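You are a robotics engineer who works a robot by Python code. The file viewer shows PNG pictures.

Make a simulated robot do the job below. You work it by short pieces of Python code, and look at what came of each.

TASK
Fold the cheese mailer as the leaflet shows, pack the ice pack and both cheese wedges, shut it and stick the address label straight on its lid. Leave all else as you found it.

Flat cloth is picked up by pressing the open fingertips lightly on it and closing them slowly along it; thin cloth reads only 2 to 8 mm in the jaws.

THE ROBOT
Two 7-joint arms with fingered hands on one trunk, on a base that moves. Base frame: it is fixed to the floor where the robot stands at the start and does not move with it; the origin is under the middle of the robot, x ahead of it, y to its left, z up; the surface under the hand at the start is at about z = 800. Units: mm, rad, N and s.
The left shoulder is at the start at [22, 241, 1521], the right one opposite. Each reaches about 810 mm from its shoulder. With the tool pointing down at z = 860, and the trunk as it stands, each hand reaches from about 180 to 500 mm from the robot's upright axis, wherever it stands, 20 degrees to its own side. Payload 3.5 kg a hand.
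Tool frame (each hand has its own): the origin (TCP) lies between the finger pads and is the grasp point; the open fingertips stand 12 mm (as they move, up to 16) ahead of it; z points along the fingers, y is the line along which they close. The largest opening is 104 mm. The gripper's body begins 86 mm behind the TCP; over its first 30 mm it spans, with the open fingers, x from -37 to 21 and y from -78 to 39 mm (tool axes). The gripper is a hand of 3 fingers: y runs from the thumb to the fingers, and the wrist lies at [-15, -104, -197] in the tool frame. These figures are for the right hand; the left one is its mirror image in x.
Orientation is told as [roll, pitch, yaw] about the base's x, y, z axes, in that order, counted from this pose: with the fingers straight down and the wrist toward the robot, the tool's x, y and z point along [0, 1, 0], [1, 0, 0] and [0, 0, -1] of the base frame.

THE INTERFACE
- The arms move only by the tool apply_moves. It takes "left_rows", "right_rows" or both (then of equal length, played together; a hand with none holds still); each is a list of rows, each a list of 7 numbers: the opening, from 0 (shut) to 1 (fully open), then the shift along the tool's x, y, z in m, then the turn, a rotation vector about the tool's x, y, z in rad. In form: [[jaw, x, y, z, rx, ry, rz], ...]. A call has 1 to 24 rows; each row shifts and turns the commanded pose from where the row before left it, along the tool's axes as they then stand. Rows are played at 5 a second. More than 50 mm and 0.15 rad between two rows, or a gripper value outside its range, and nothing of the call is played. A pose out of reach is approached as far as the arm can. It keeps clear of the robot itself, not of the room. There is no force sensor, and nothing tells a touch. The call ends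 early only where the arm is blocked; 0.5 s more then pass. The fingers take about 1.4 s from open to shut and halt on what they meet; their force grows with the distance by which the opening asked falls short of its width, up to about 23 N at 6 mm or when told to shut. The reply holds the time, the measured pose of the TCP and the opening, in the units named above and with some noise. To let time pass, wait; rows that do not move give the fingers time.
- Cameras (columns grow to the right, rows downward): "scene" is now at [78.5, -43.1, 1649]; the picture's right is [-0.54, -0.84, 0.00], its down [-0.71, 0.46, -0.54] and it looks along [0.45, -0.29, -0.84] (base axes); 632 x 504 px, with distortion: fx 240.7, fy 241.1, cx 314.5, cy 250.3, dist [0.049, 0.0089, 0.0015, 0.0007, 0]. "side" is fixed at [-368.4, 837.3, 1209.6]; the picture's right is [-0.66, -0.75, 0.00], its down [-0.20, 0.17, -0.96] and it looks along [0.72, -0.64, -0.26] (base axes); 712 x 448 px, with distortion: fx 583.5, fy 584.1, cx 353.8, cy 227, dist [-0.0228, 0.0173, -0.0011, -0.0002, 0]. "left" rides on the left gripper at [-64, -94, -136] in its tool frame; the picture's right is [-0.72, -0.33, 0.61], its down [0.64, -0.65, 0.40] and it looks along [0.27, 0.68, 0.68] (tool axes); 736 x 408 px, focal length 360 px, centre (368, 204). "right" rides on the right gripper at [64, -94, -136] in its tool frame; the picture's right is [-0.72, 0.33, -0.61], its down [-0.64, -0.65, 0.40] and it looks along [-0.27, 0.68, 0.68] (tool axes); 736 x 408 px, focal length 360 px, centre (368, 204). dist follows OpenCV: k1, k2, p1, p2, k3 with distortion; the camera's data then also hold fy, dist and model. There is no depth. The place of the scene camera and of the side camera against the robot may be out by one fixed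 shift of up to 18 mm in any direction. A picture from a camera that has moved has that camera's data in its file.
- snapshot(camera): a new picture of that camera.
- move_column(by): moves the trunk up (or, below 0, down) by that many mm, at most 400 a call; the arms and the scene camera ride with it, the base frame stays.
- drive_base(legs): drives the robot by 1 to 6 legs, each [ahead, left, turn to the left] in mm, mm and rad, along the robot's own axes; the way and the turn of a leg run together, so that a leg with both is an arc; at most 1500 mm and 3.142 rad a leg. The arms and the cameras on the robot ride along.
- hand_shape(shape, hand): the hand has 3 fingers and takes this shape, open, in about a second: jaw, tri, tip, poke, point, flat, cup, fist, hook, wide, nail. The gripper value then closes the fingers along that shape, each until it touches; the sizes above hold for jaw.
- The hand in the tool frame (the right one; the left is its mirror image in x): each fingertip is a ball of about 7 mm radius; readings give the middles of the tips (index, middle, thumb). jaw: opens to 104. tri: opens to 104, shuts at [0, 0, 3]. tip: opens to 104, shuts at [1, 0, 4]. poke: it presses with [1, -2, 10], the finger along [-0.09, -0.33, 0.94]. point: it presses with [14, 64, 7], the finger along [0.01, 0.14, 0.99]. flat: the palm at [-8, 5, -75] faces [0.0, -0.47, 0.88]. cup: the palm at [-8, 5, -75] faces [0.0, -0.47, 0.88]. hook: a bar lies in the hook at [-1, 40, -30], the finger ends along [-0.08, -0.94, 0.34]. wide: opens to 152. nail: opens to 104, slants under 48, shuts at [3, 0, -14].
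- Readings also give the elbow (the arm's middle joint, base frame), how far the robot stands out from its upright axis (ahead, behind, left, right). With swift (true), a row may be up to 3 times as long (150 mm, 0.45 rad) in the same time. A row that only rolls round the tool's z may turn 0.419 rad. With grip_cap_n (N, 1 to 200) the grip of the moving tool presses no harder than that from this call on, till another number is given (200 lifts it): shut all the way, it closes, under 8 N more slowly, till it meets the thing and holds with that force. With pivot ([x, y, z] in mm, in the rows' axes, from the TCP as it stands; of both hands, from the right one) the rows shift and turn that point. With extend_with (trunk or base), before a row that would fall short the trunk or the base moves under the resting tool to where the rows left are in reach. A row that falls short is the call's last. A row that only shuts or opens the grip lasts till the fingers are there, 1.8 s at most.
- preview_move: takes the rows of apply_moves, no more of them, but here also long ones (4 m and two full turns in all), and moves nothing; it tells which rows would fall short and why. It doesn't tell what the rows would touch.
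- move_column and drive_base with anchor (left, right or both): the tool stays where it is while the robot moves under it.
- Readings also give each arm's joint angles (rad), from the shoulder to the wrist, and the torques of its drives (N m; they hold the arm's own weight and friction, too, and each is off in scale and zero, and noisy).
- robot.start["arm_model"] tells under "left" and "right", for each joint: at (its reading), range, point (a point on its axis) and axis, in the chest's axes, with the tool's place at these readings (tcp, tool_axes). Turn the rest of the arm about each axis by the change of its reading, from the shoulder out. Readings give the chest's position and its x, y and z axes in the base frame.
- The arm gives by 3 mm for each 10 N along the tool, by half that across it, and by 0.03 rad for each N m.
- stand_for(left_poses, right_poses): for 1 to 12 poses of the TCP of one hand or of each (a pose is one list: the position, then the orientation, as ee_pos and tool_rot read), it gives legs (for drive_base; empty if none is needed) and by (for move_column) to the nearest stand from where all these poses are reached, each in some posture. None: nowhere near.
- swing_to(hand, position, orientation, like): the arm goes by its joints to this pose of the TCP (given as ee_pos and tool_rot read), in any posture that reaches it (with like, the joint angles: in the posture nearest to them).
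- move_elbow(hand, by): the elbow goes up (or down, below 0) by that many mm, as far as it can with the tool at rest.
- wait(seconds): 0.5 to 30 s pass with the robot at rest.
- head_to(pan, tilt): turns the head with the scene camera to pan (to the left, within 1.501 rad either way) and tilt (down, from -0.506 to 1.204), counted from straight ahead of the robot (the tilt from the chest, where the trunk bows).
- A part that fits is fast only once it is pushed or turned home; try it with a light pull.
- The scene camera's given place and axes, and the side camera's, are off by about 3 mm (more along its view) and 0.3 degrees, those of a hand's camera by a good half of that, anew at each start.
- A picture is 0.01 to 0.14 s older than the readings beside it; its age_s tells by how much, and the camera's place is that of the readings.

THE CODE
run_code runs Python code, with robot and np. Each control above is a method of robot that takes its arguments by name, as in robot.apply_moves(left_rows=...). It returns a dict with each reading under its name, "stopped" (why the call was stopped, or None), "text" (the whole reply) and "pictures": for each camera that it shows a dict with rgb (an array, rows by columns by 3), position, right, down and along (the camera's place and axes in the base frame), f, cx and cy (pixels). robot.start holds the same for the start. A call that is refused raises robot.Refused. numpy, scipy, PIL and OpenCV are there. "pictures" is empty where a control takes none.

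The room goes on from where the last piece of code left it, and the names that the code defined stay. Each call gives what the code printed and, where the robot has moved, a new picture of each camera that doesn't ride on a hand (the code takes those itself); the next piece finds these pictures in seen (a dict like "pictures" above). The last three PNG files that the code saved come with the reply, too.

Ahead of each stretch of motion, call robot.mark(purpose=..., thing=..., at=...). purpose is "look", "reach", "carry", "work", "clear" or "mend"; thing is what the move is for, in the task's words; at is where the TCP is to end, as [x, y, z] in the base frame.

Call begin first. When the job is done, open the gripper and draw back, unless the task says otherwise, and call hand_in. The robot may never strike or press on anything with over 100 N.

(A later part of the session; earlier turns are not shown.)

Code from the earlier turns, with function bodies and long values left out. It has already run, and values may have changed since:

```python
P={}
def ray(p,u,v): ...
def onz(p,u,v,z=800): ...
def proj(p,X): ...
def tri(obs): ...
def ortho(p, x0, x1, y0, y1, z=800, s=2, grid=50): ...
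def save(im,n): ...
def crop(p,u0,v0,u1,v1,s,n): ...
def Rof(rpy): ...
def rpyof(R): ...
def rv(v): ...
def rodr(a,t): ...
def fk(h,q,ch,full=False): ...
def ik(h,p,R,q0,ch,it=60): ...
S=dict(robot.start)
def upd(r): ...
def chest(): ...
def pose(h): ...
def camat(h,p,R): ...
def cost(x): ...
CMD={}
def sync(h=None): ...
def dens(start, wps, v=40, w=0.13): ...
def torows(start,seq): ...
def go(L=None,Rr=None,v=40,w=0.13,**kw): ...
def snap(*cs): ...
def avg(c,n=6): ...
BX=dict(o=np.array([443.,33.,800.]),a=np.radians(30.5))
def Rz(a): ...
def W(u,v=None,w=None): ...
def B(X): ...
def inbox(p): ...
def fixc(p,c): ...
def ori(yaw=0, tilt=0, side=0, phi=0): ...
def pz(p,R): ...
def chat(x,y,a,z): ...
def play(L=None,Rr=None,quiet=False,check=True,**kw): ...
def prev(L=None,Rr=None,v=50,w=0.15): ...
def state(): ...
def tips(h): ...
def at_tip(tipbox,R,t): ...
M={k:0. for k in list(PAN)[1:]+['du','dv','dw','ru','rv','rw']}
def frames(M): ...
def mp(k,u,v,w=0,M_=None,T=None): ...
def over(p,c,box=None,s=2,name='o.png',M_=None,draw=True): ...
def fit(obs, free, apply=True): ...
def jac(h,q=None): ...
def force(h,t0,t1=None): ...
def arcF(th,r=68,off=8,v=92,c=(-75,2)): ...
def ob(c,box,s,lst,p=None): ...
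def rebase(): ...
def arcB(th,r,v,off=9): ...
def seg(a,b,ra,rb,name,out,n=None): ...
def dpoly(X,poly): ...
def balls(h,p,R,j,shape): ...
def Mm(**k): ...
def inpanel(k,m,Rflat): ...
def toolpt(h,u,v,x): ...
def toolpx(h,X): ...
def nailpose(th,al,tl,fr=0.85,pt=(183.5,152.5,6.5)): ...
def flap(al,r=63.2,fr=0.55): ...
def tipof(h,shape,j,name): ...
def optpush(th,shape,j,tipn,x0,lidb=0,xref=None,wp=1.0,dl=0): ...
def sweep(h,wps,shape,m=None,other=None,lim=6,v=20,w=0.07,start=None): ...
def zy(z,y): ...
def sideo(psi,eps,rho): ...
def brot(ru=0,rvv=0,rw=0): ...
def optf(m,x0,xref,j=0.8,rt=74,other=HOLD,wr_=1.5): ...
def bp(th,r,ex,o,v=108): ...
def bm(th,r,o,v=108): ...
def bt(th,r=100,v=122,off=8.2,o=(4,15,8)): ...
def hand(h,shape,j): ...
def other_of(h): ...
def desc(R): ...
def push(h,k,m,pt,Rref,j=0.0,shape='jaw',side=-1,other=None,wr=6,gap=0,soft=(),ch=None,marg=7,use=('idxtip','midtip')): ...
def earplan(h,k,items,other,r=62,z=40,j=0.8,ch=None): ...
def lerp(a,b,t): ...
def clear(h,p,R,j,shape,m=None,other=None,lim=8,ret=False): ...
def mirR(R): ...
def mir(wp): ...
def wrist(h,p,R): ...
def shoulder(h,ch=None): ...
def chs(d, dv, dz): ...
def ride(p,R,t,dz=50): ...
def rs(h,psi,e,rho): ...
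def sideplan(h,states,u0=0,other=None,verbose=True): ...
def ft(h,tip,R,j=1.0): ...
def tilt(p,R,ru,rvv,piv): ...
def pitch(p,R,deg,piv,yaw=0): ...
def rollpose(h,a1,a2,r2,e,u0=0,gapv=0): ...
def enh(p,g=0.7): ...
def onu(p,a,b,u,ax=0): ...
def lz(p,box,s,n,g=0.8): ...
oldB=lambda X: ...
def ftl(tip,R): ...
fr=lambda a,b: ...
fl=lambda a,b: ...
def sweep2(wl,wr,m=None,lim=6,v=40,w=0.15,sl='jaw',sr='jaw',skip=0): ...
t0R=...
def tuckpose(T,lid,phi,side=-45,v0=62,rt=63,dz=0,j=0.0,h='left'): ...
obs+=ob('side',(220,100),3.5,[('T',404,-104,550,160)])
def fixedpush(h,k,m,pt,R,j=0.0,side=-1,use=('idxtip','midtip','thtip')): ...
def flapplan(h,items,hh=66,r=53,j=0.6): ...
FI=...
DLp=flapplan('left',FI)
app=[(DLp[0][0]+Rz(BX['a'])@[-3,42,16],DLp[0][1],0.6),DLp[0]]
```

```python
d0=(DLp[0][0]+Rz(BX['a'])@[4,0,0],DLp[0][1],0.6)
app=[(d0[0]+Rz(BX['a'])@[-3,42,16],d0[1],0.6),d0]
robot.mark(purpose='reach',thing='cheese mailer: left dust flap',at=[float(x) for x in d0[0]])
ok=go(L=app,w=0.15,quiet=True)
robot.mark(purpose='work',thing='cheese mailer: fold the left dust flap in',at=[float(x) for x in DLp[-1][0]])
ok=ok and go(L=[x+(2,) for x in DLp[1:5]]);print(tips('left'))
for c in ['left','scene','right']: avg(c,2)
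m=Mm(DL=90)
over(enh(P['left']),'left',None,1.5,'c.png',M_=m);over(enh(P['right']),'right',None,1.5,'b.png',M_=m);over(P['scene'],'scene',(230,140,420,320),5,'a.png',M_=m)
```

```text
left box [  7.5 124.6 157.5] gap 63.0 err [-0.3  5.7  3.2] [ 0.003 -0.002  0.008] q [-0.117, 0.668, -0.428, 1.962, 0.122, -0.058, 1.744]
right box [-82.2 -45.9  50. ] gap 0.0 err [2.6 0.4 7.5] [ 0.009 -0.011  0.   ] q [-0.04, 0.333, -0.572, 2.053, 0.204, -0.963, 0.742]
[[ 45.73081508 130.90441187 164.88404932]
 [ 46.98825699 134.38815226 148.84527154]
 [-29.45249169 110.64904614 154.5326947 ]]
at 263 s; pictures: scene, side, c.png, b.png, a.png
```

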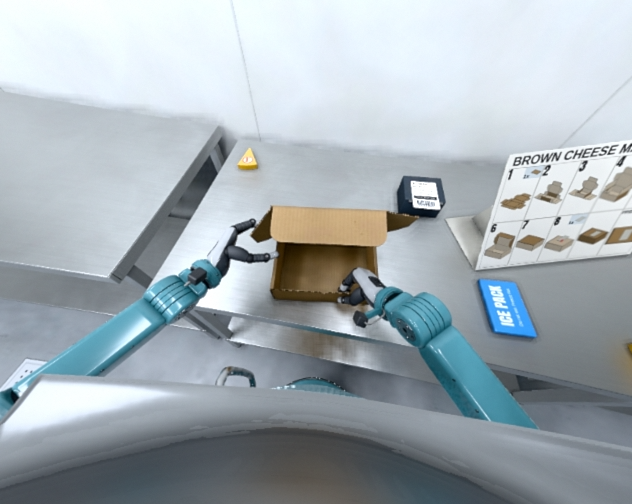

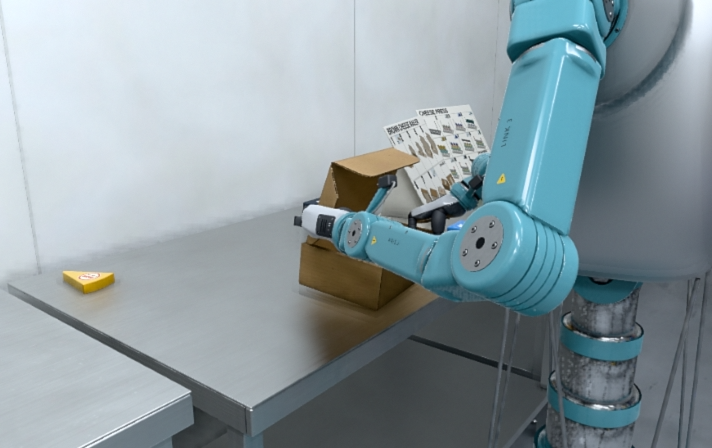

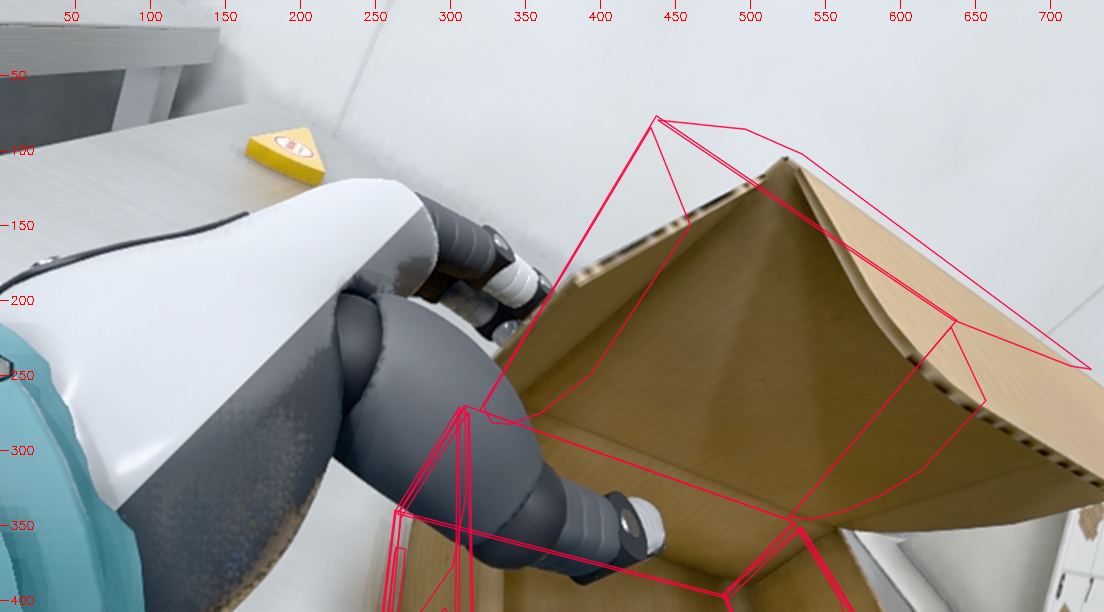

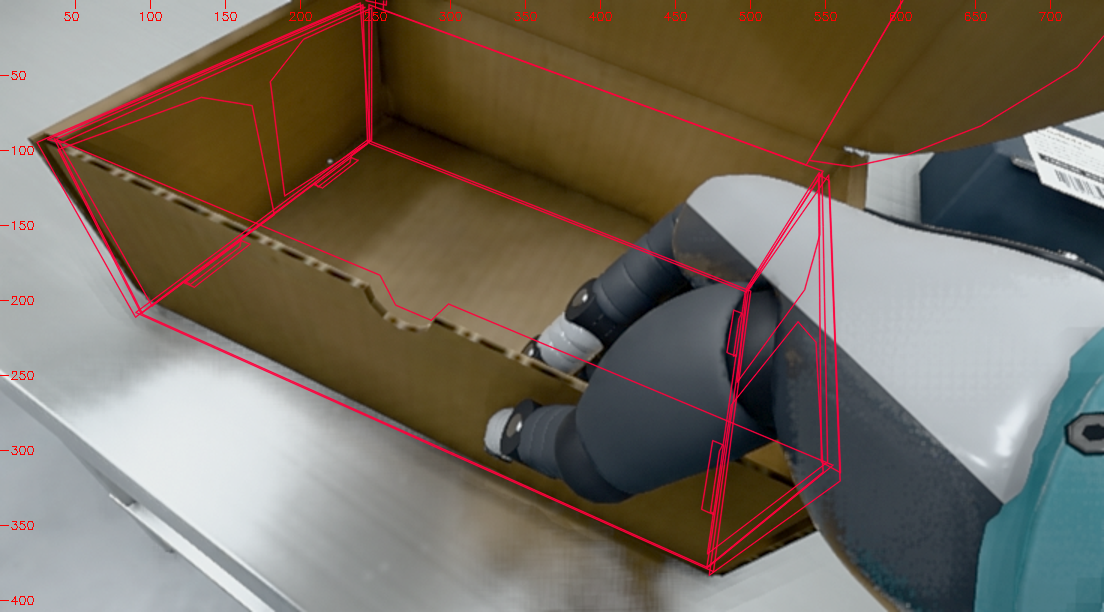

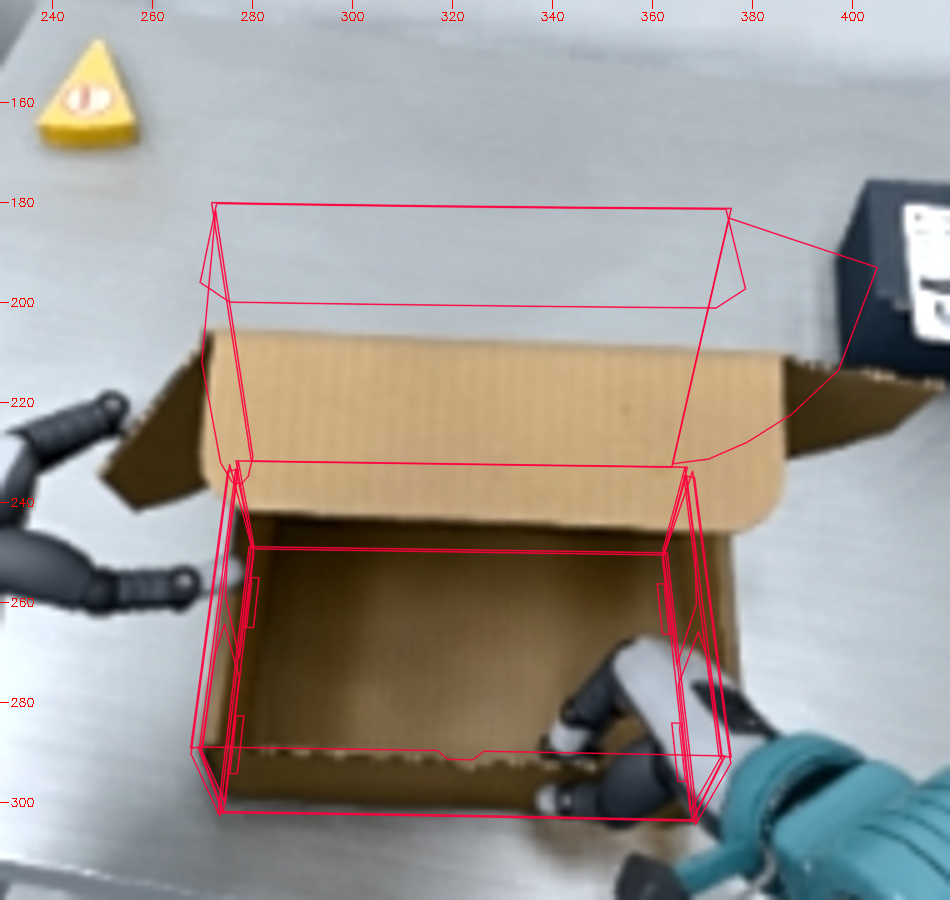

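```python
robot.mark(purpose='mend',thing='cheese mailer: let box and lid settle back',at=[float(x) for x in DLp[1][0]])
ok=go(L=[DLp[3]+(2,),DLp[2]+(2,),DLp[1]+(2,),(DLp[0][0]+Rz(BX['a'])@[-6,4,2],DLp[0][1],0.7,2)]);print(tips('left'),force('right',t0R))
for c in ['left','scene','right','side']: avg(c,3)
m=Mm(DL=10)
over(enh(P['left']),'left',None,1.5,'c.png',M_=m);over(enh(P['right']),'right',None,1.5,'b.png',M_=m);over(P['scene'],'scene',(230,140,420,320),5,'a.png',M_=m)
```

```text
left box [ 70.  173.3 143.9] gap 72.2 err [-2.8  0.1  1.5] [-0.002  0.002  0.002] q [0.478, 0.962, -0.962, 1.564, 0.112, 0.325, 1.955]
right box [-79.9 -45.7  51. ] gap 0.0 err [4.9 0.6 8.5] [ 0.012 -0.008 -0.001] q [-0.037, 0.332, -0.572, 2.049, 0.204, -0.962, 0.742]
[[111.74579948 167.11749054 155.74956406]
 [114.15538824 174.32101915 139.95706402]
 [ 27.836496   171.4469965  133.72017079]] (array([ 0.9, -1.1, 15.3]), array([ 0.3 ,  0.28, -0.29, -0.02,  0.16, -0.07, -0.04]))
at 265 s; pictures: scene, side, c.png, b.png, a.png
```

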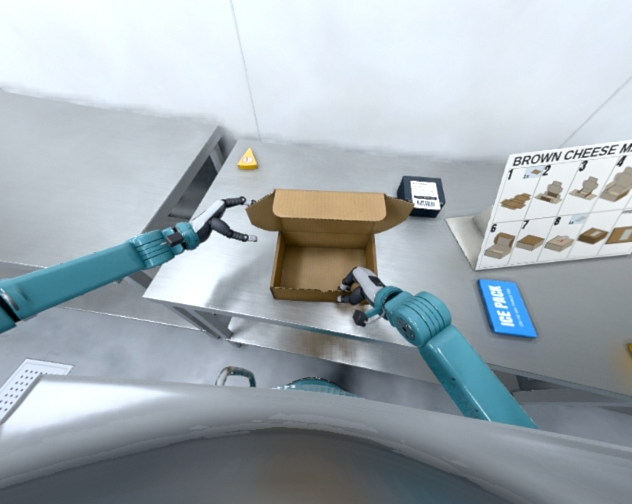

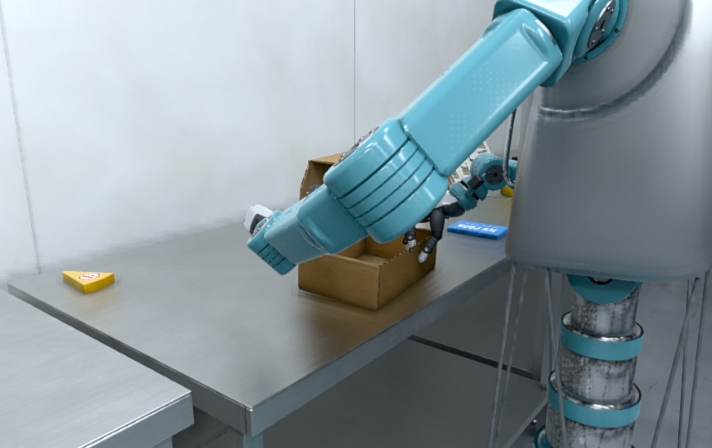

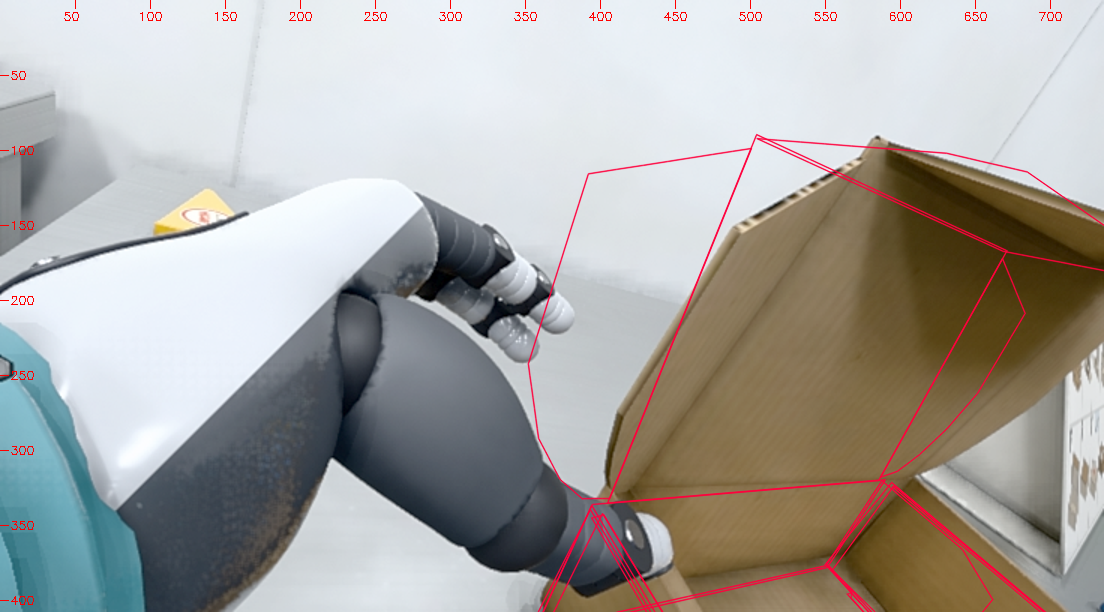

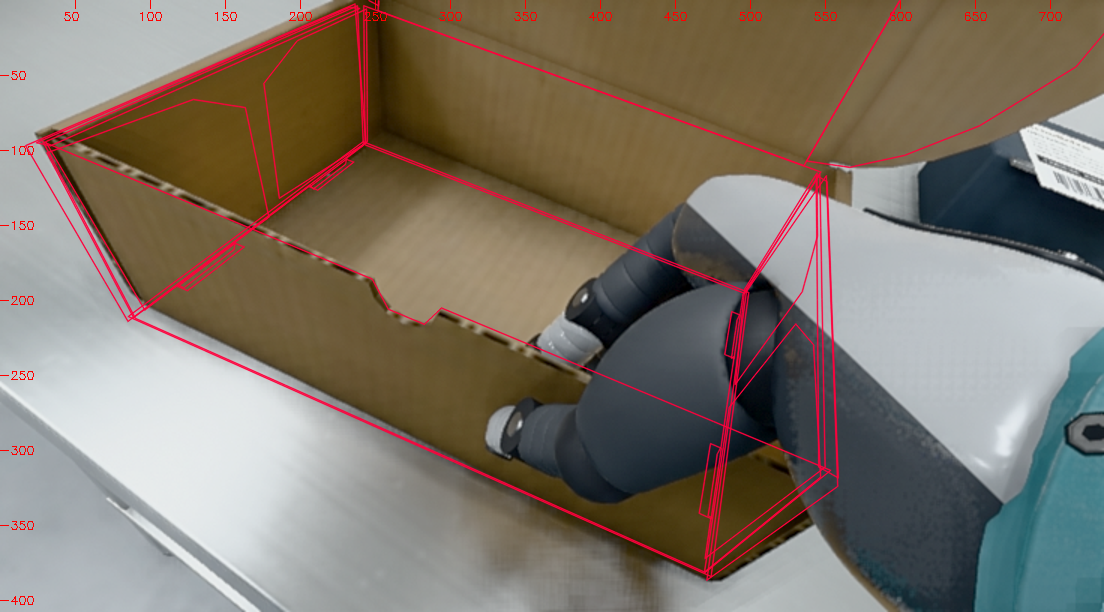

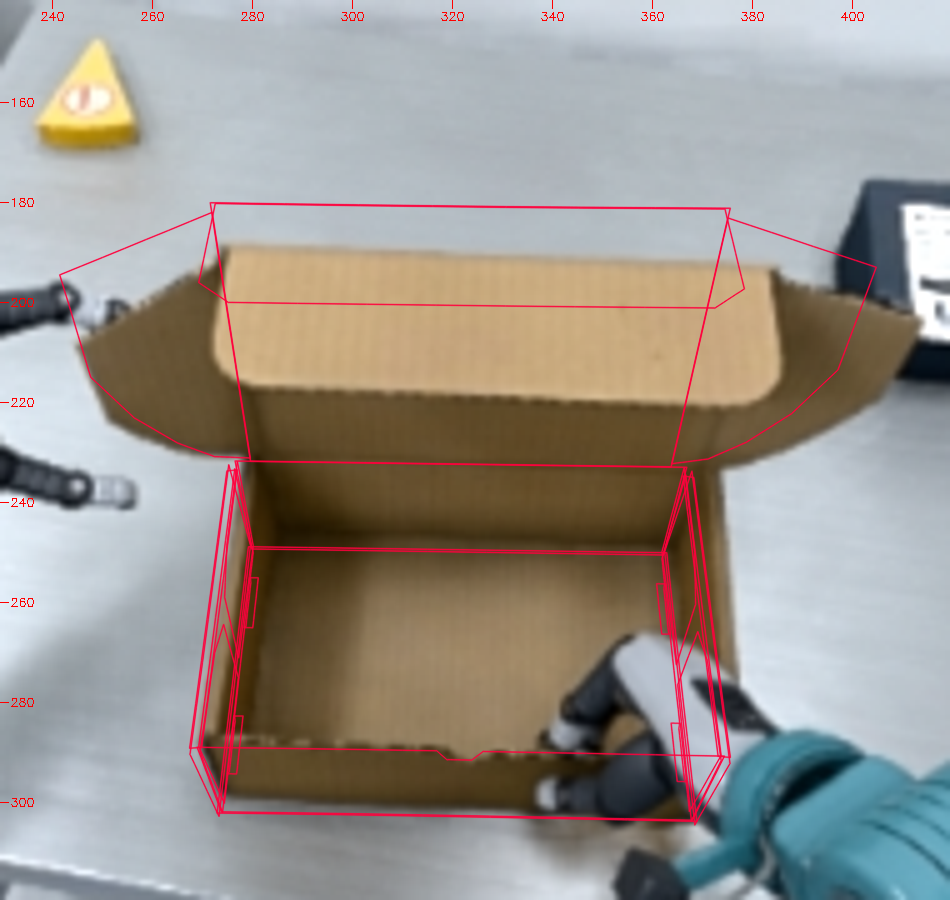

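```python
crop(enh(P['left']),380,70,736,408,3,'a.png');crop(enh(P['right']),0,0,736,408,1.6,'b.png');crop(P['side'],280,140,450,320,5,'c.png')
```

```text
at 265 s; pictures: a.png, b.png, c.png
```

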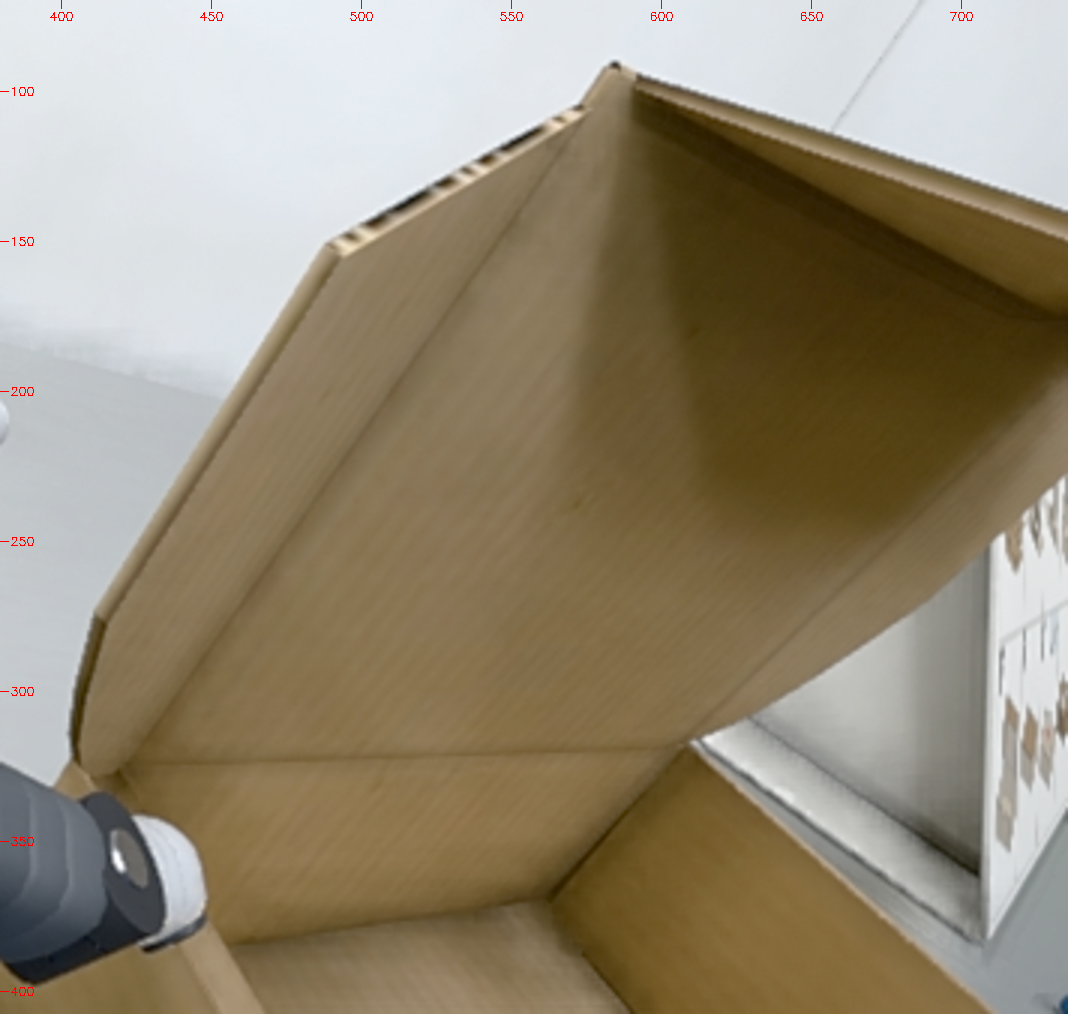

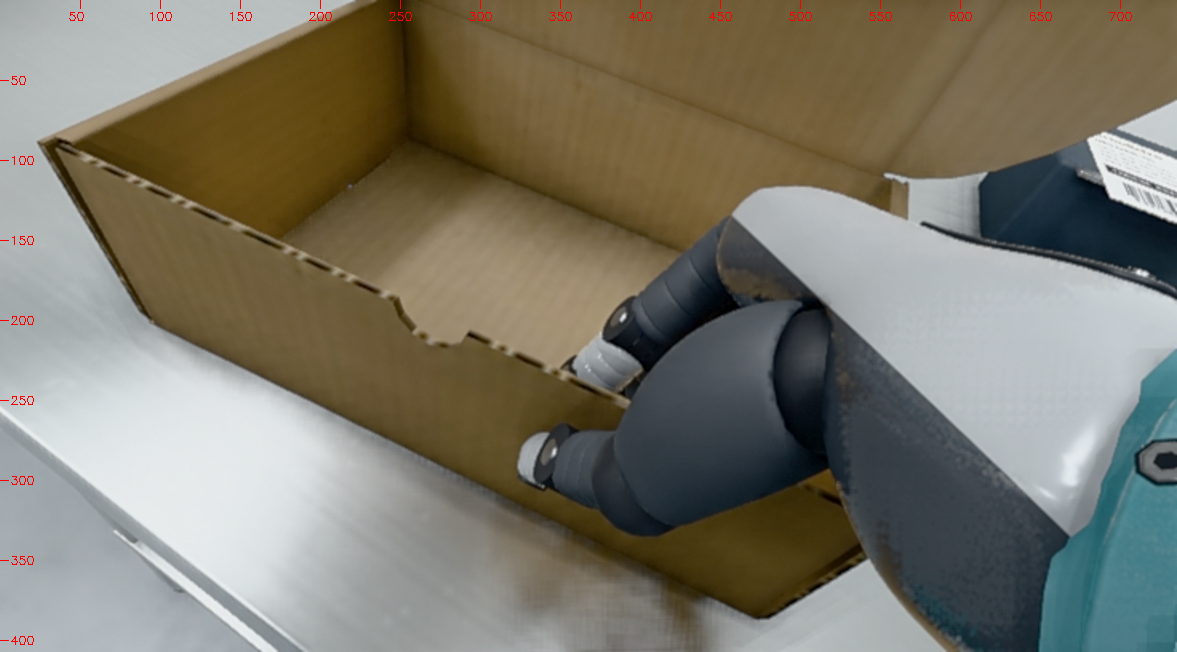

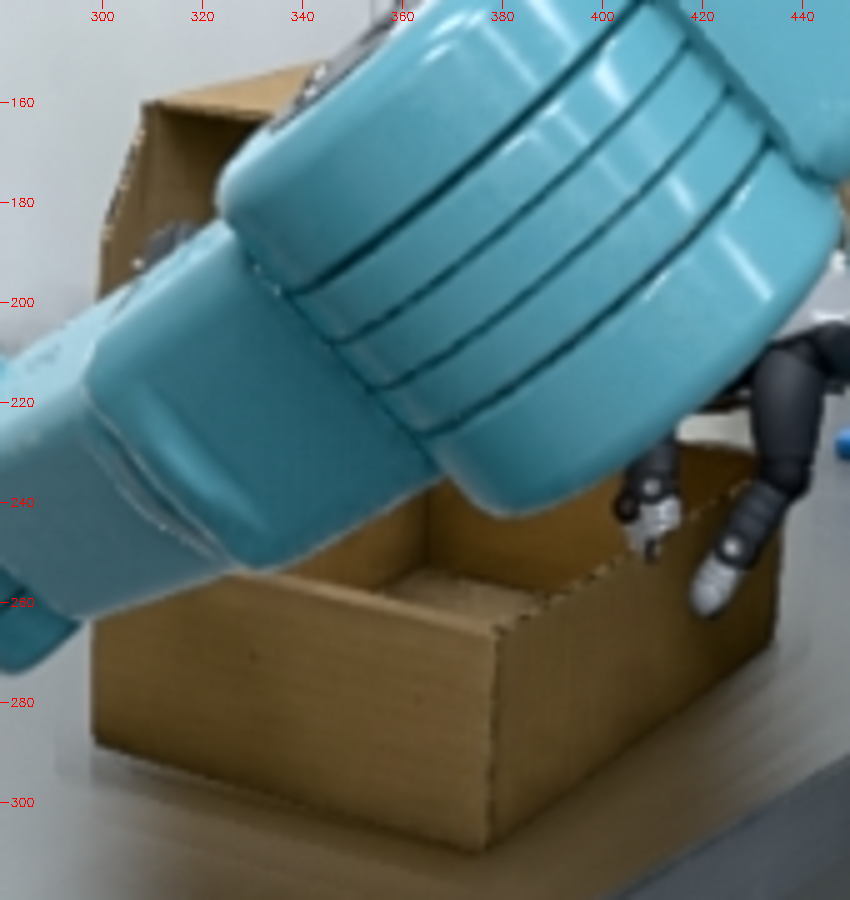

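```python
M.update(DL=15,lid=5,rv=-3)
obs=ob('left',(380,70),3,[('lid',328,116,615,66),('lid',164.5,116,128,765),('lid',164.5,-116,685,745),('base',83,-119.5,552,900),('DL',235,188,101,618),('DL',297,189,333,249)])
obs+=ob('right',(0,0),1.6,[('base',83,119.5,410,139),('lid',164.5,-116,886,175),('base',-85.5,-127.5,763,618),('L',-85.5,207.5,38,143),('base',-85,125,152,323)])
fit(obs,['du','dv','dw','rv','rw','B','lid','DL'])
print([np.round(mp('base',u,v,-1),1) for u,v in [(84,126),(84,-126),(-84,126),(-84,-126)]])
```

```text
{'du': 2.4, 'dv': -4.1, 'dw': 6.6, 'rv': -2.8, 'rw': -2.4, 'B': 89.8, 'lid': 2.9, 'DL': 25.4} [[0.2, -0.4], [-0.8, 0.2], [-2.2, 2.3], [-3.7, 2.7], [-1.4, 2.0], [0.7, -3.5], [2.7, -0.4], [0.2, -0.7], [0.2, 5.2], [-0.0, -0.6], [1.1, 0.4]]
[array([ 91.5, 118.3,  10.9]), array([  81.1, -133.4,   10.6]), array([-76.1, 125.3,   2.6]), array([ -86.5, -126.5,    2.4])]
at 265 s; pictures: none, as the robot has not moved
```

```python
pHr=CMD['right'][0]+Rz(BX['a'])@[4.5,0,0]
robot.mark(purpose='mend',thing='cheese mailer: seat it flat again',at=[float(x) for x in pHr])
ok=go(Rr=[(pHr,None,0.0,2)]);print(force('right',t0R))
for c in ['left','right','side']: avg(c,3)
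M.update(rv=0,dw=2,du=2.2)
over(enh(P['left']),'left',(380,70,736,408),3,'a.png');over(enh(P['right']),'right',None,1.6,'b.png');crop(P['side'],280,140,450,320,5,'c.png')
```

```text
left box [ 70.1 172.1 144.3] gap 72.2 err [-2.6 -1.   1.9] [-0.002  0.002  0.002] q [0.476, 0.962, -0.962, 1.566, 0.112, 0.323, 1.955]
right box [-77.8 -46.6  49.3] gap 0.0 err [ 2.5 -0.3  6.8] [ 0.009 -0.007 -0.001] q [-0.026, 0.33, -0.572, 2.04, 0.209, -0.965, 0.74]
(array([-5.1, -4.4, 16.7]), array([ 0.33,  0.12, -0.2 , -0.02,  0.18, -0.38, -0.13]))
at 265 s; pictures: scene, side, a.png, b.png, c.png
```

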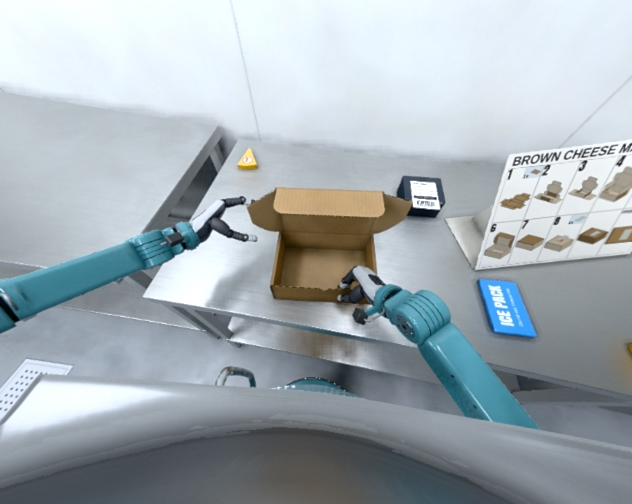

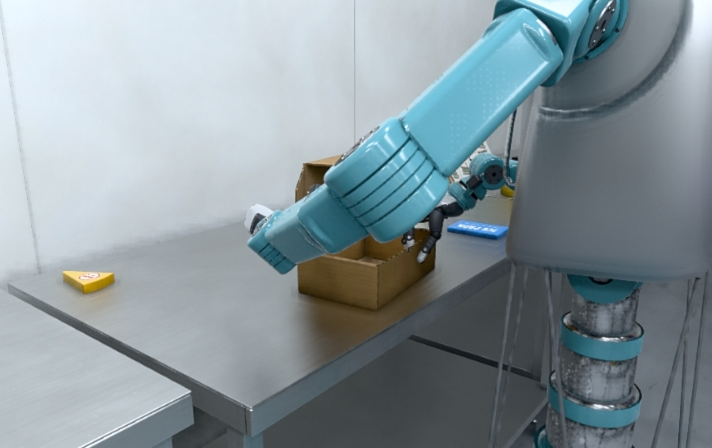

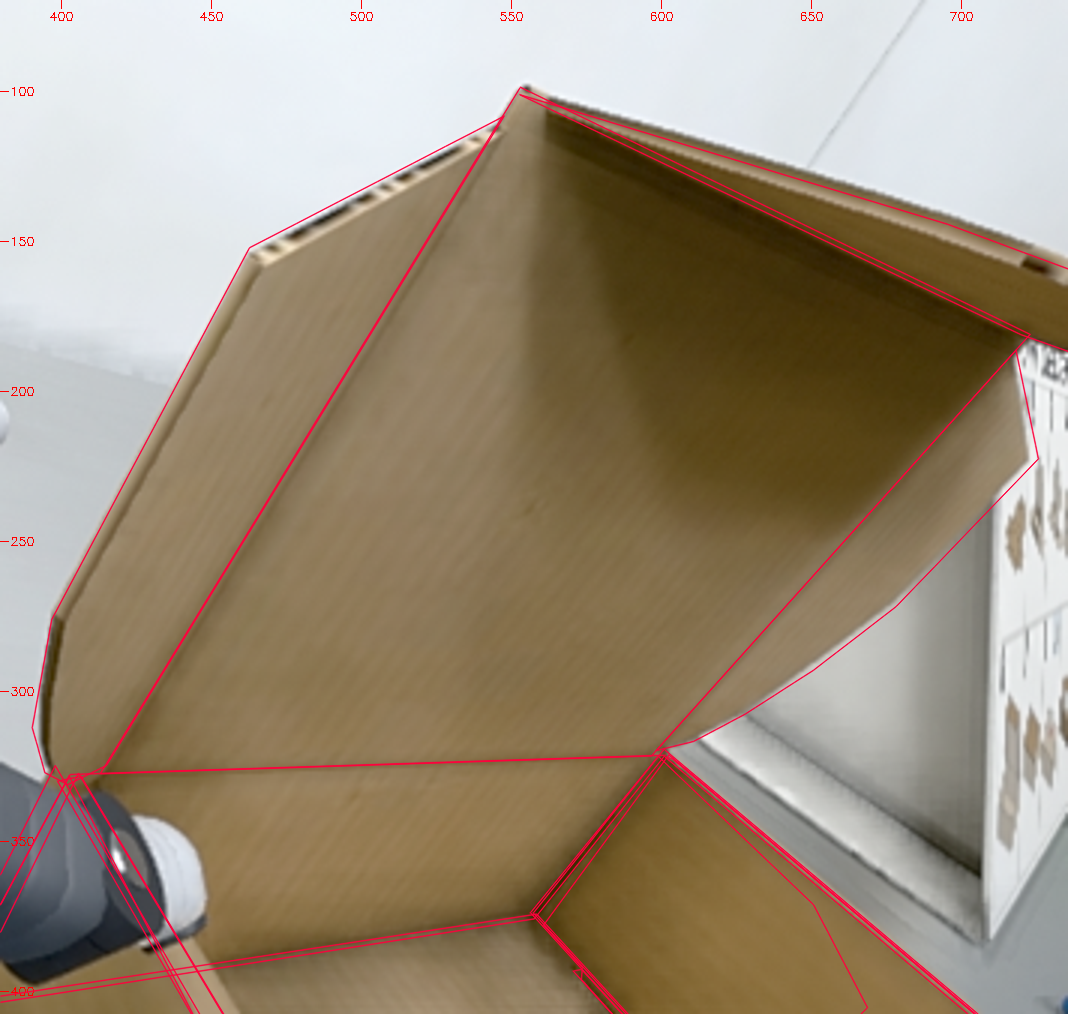

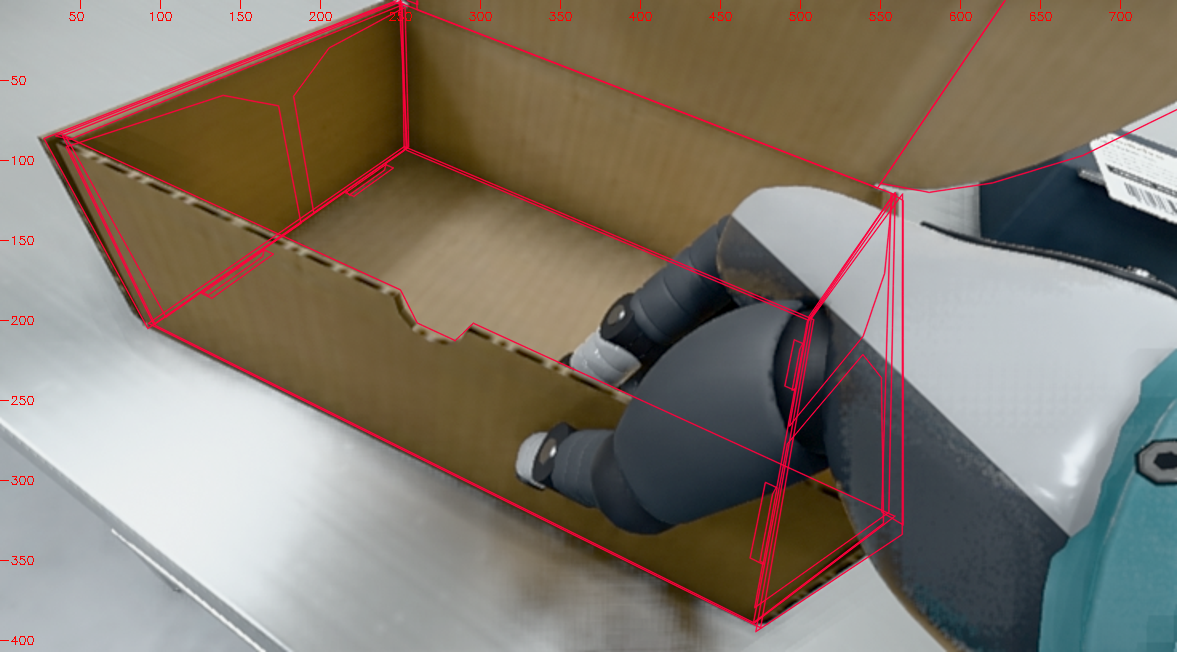

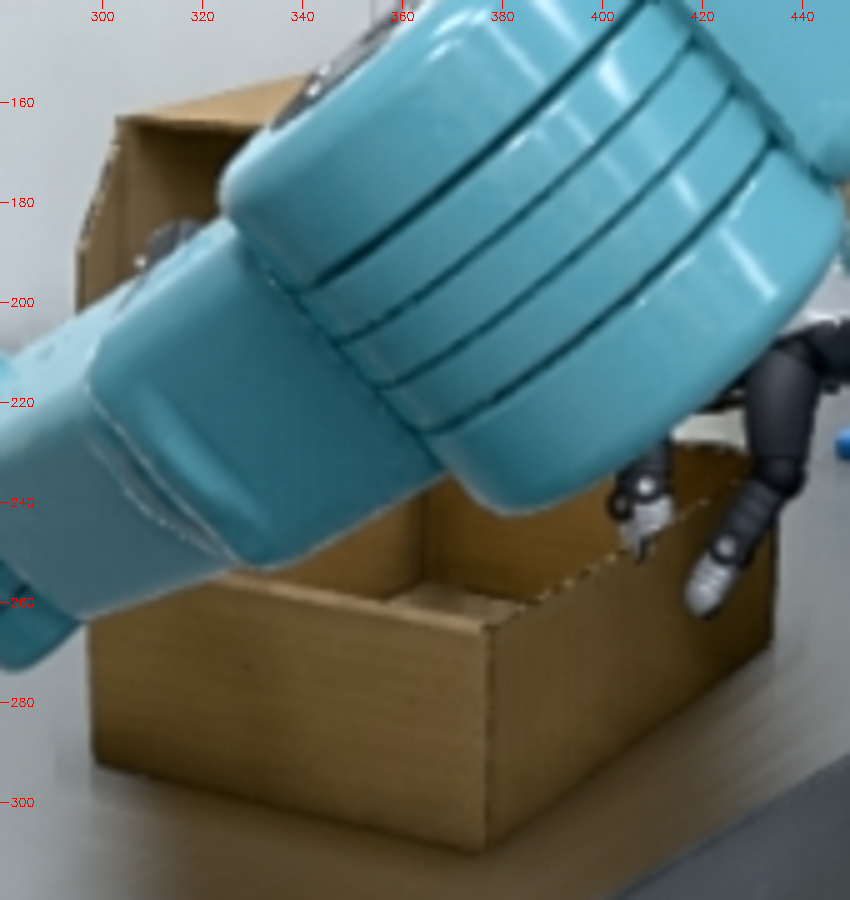

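```python
M['DL']=26;rebase()
def flapseq(h,a0,l0,hh=74,r=52):
    k='DL' if h=='left' else 'DR';sv=1 if h=='left' else -1;pin=[];ps=[];q=S[h+'_joint angles'];pt=(164.5+hh,sv*(116+r))
    for a,l,psi,dv in [(a0,l0,-8-0.45*a0,0)]+[x for x in [(18,l0-3,-16,-1.5),(38,-6,-27,-2.5),(55,-10,-37,-3),(72,-12,-46,-3)] if x[0]>a0+5]:
        m=Mm(**{k:a,'lid':l});R=rs(h,psi,16,-4);p=W(mp(k,*pt,0,m)+[0,sv*dv,0])-R@[0,0,3];pin.append((p,R,0.0))
        q,e1,e2=ik(h,p,R,q,chest());print(a,np.round(B(p)),np.round(q,1),round(e1),clear(h,p,R,0,'jaw',m,other_of(h),lim=3))
    for a,l,psi,j,dv in [(78,-12,-44,0.18,-1),(88,-12,-40,0.34,-2),(106,-13,-34,0.42,-2),(123,-15,-30,0.42,-2)]:
        m=Mm(**{k:a,'lid':l});R=rs(h,psi,14,-2);p=fixedpush(h,k,m,pt,R,j,use=('idxtip','midtip'))+Rz(BX['a'])@[0,sv*dv,0];ps.append((p,R,j))
        q,e1,e2=ik(h,p,R,q,chest());print(a,np.round(B(p)),np.round(q,1),round(e1),clear(h,p,R,j,'jaw',m,other_of(h),lim=5))
    return pin,ps
pin,ps=flapseq('left',26,3)
app=[(pin[0][0],pin[0][1],0.3,3)]
print(sweep('left',app,'jaw',lim=6));prev(L=app+pin+ps)
```

```text
[432.13499752  70.0834461  800.        ] 17.47953444237749
26 [ 57. 165. 157.] [ 0.1  0.8 -0.5  1.8  0.3 -0.   1.8] 0 {'thtip-DL': -1, 'idxtip-DL': -1, 'midtip-DL': 0}
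38 [ 59. 157. 161.] [-0.   0.6 -0.4  1.9  0.2 -0.2  1.7] 0 {'idxtip-DL': -4, 'midtip-DL': -1, 'thtip-DL': 0}
55 [ 54. 145. 165.] [-0.1  0.3 -0.2  2.  -0.  -0.3  1.6] 0 {'idxtip-DL': -6, 'midtip-DL': -1, 'thtip-DL': 1, 'idx-DL': 2}
72 [ 50. 131. 167.] [-0.2 -0.  -0.2  2.  -0.3 -0.4  1.6] 0 {'idxtip-DL': -6, 'midtip-DL': -2, 'thtip-DL': 1, 'idx-DL': 2}
78 [ 39. 126. 169.] [-0.2  0.  -0.2  2.  -0.2 -0.3  1.6] 0 {'idxtip-DL': -1, 'midtip-DL': 3}
88 [ 29. 112. 169.] [-0.2  0.1 -0.2  2.  -0.2 -0.3  1.6] 0 {'idxtip-DL': -2, 'midtip-DL': 2}
106 [ 24.  95. 170.] [-0.2  0.2 -0.3  2.  -0.1 -0.3  1.6] 0 {'idxtip-DL': -2, 'midtip-DL': 1}
123 [ 30.  81. 170.] [-0.1  0.3 -0.3  2.  -0.  -0.3  1.6] 0 {'idxtip-DL': -2, 'midtip-DL': 0}
{}
13 every row is in reach
left fingertips at the last pose, as now bent (base frame): [[467.0, 184.0, 978.0], [464.0, 188.0, 961.0], [406.0, 123.0, 969.0]]
at 265 s; pictures: scene, side
```

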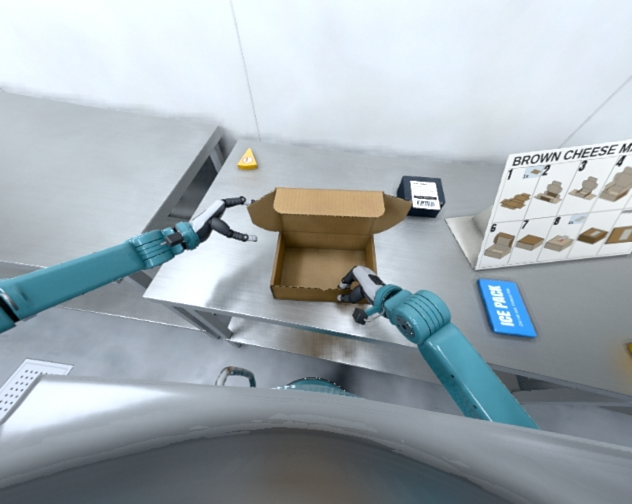

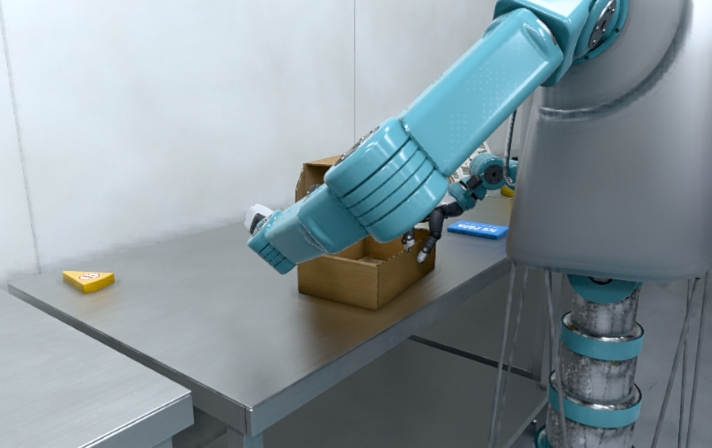

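```python
robot.mark(purpose='reach',thing='cheese mailer: left dust flap',at=[float(x) for x in pin[0][0]])
ok=go(L=app+[(None,None,0.0)],quiet=True);print(tips('left'))
robot.mark(purpose='work',thing='cheese mailer: fold the left dust flap in',at=[float(x) for x in ps[-1][0]])
ok=ok and go(L=[x+(2,) for x in pin[1:]]);print(tips('left'))
for c in ['left','scene','right']: avg(c,2)
m=Mm(DL=70,lid=-12)
over(enh(P['left']),'left',None,1.5,'c.png',M_=m);over(enh(P['right']),'right',None,1.5,'b.png',M_=m);over(P['scene'],'scene',(230,140,420,320),5,'a.png',M_=m)
```

```text
[[ 62.94673524 163.5056316  163.44102085]
 [ 60.8957716  167.77032861 147.43896137]
 [ 49.57763616 162.48020568 157.22284657]]
left box [ 47.7 133.6 169.2] gap 0.2 err [-1.8  2.5  2.1] [0.001 0.002 0.004] q [-0.206, 0.04, -0.185, 2.03, -0.335, -0.377, 1.669]
right box [-77.6 -44.1  50.1] gap 0.0 err [3.1 1.5 7.6] [ 0.011 -0.013 -0.004] q [-0.024, 0.328, -0.571, 2.04, 0.204, -0.965, 0.74]
[[ 55.9239772  132.94384282 177.23438039]
 [ 52.33137174 138.03544678 158.21941904]
 [ 45.85116303 127.38972027 170.02049535]]
at 270 s; pictures: scene, side, c.png, b.png, a.png
```

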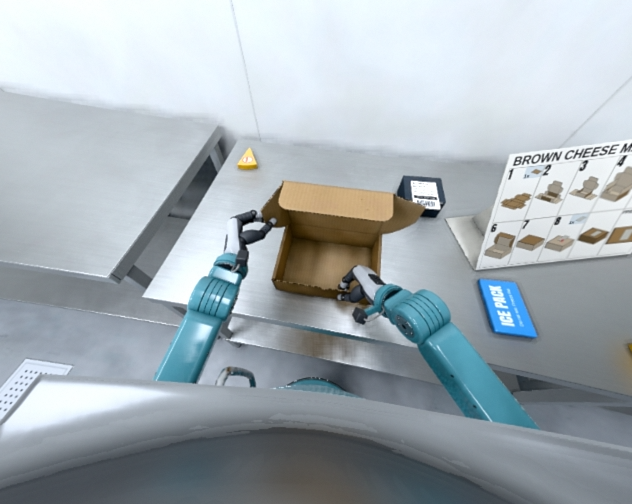

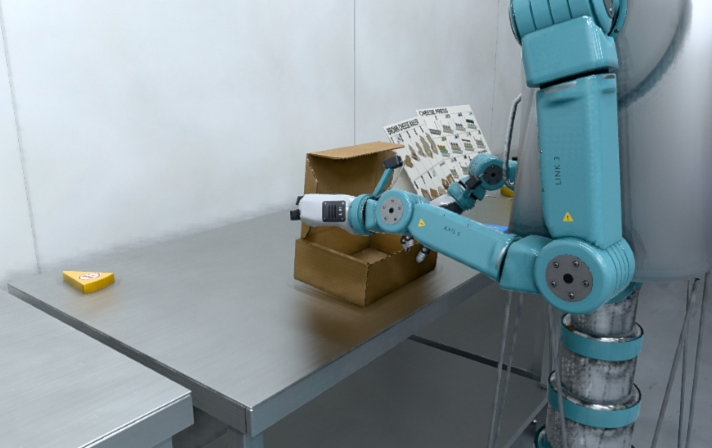

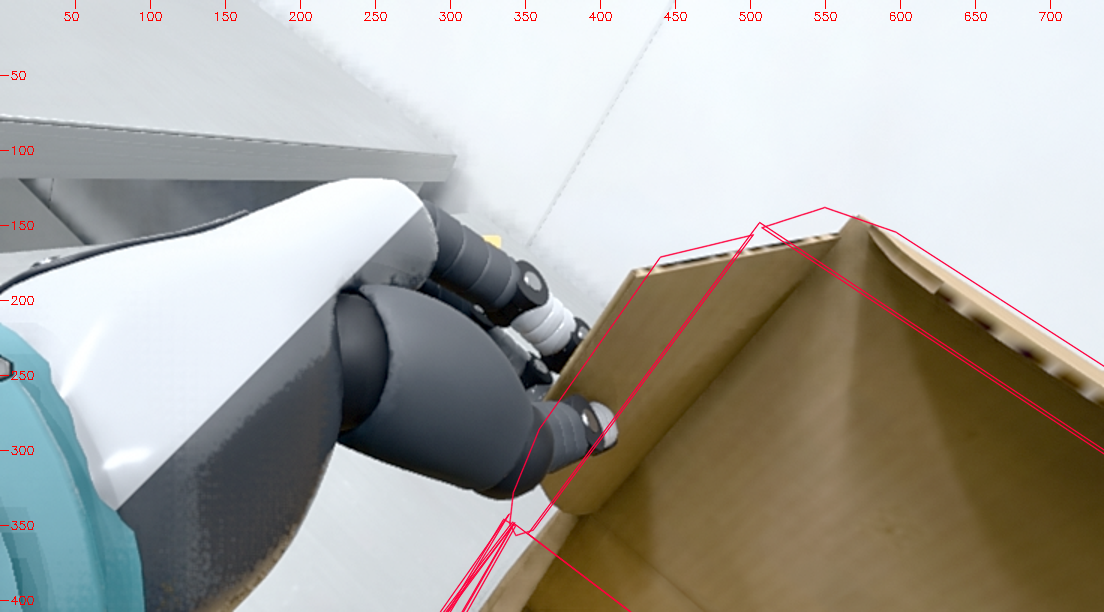

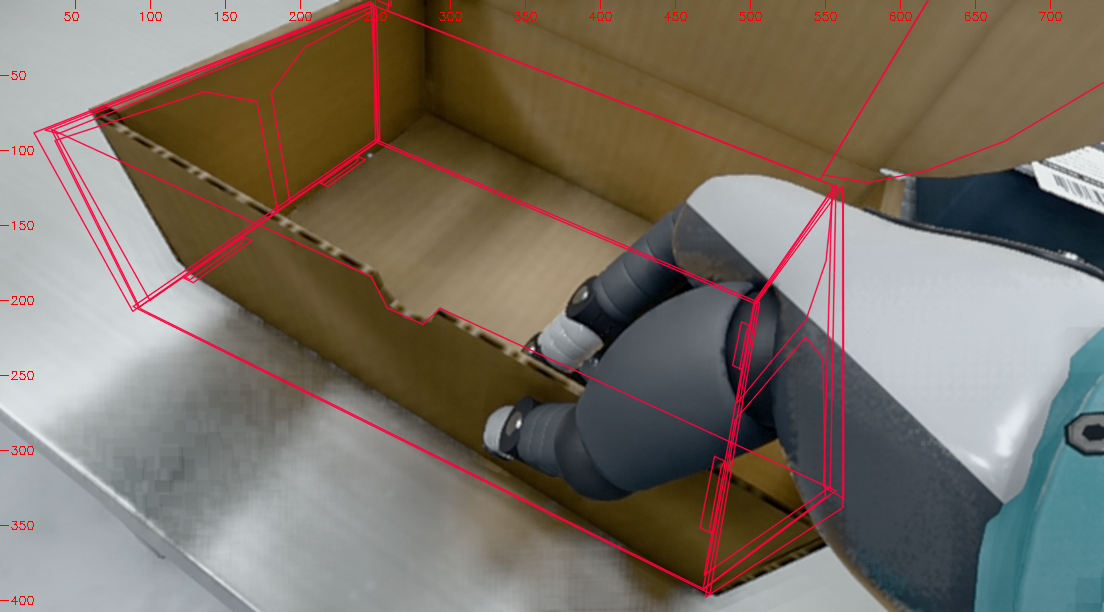

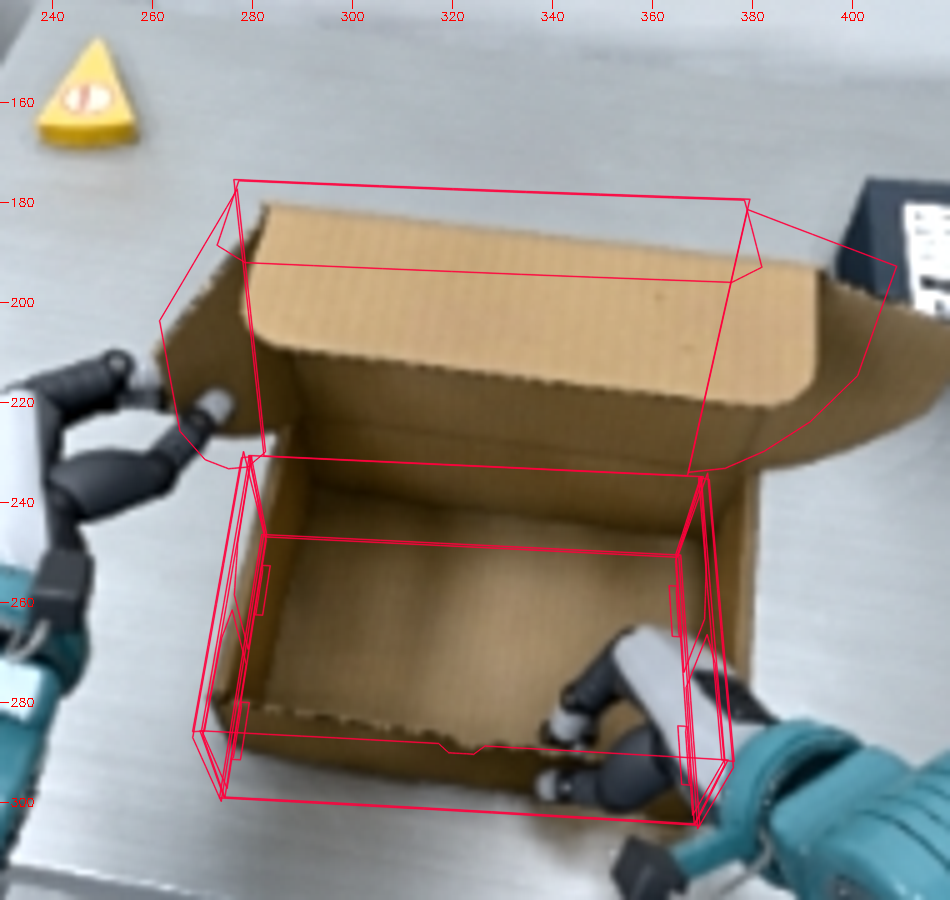

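```python
robot.mark(purpose='mend',thing='cheese mailer: unload the left dust flap',at=[float(x) for x in pin[0][0]])
ok=go(L=[pin[2]+(2,),pin[1]+(2,),(pin[0][0]+Rz(BX['a'])@[4,-2,1],pin[0][1],0.0,2)],quiet=True)
pr=pose('right')[0].copy()
ok=ok and go(Rr=[(pr,None,0.0,2)]);print(tips('left'),tips('right'))
for c in ['left','scene','right','side']: avg(c,3)
m=Mm(DL=32,lid=-2)
over(enh(P['left']),'left',(380,70,736,408),3,'a.png',M_=m);over(enh(P['right']),'right',None,1.6,'b.png',M_=m);over(P['scene'],'scene',(230,140,420,320),5,'c.png',M_=m)
```

```text
left box [ 60.2 165.7 160.2] gap 1.3 err [-0.7  2.2  2.1] [ 0.001 -0.     0.   ] q [0.108, 0.784, -0.527, 1.812, 0.225, -0.037, 1.806]
right box [-77.9 -43.7  50.5] gap 0.0 err [ 0.5  1.  -0.3] [ 0.001 -0.002  0.   ] q [-0.019, 0.323, -0.574, 2.046, 0.208, -0.993, 0.742]
[[ 66.0441493  163.69322724 164.87456979]
 [ 66.34330946 166.12523406 149.31192715]
 [ 55.31093215 161.93159746 159.12263879]] [[-75.5776009  -37.54174758  50.21117642]
 [-74.54359647 -49.42924006  42.39399295]
 [-86.71996863 -40.82552794  49.09116391]]
at 272 s; pictures: scene, side, a.png, b.png, c.png
```

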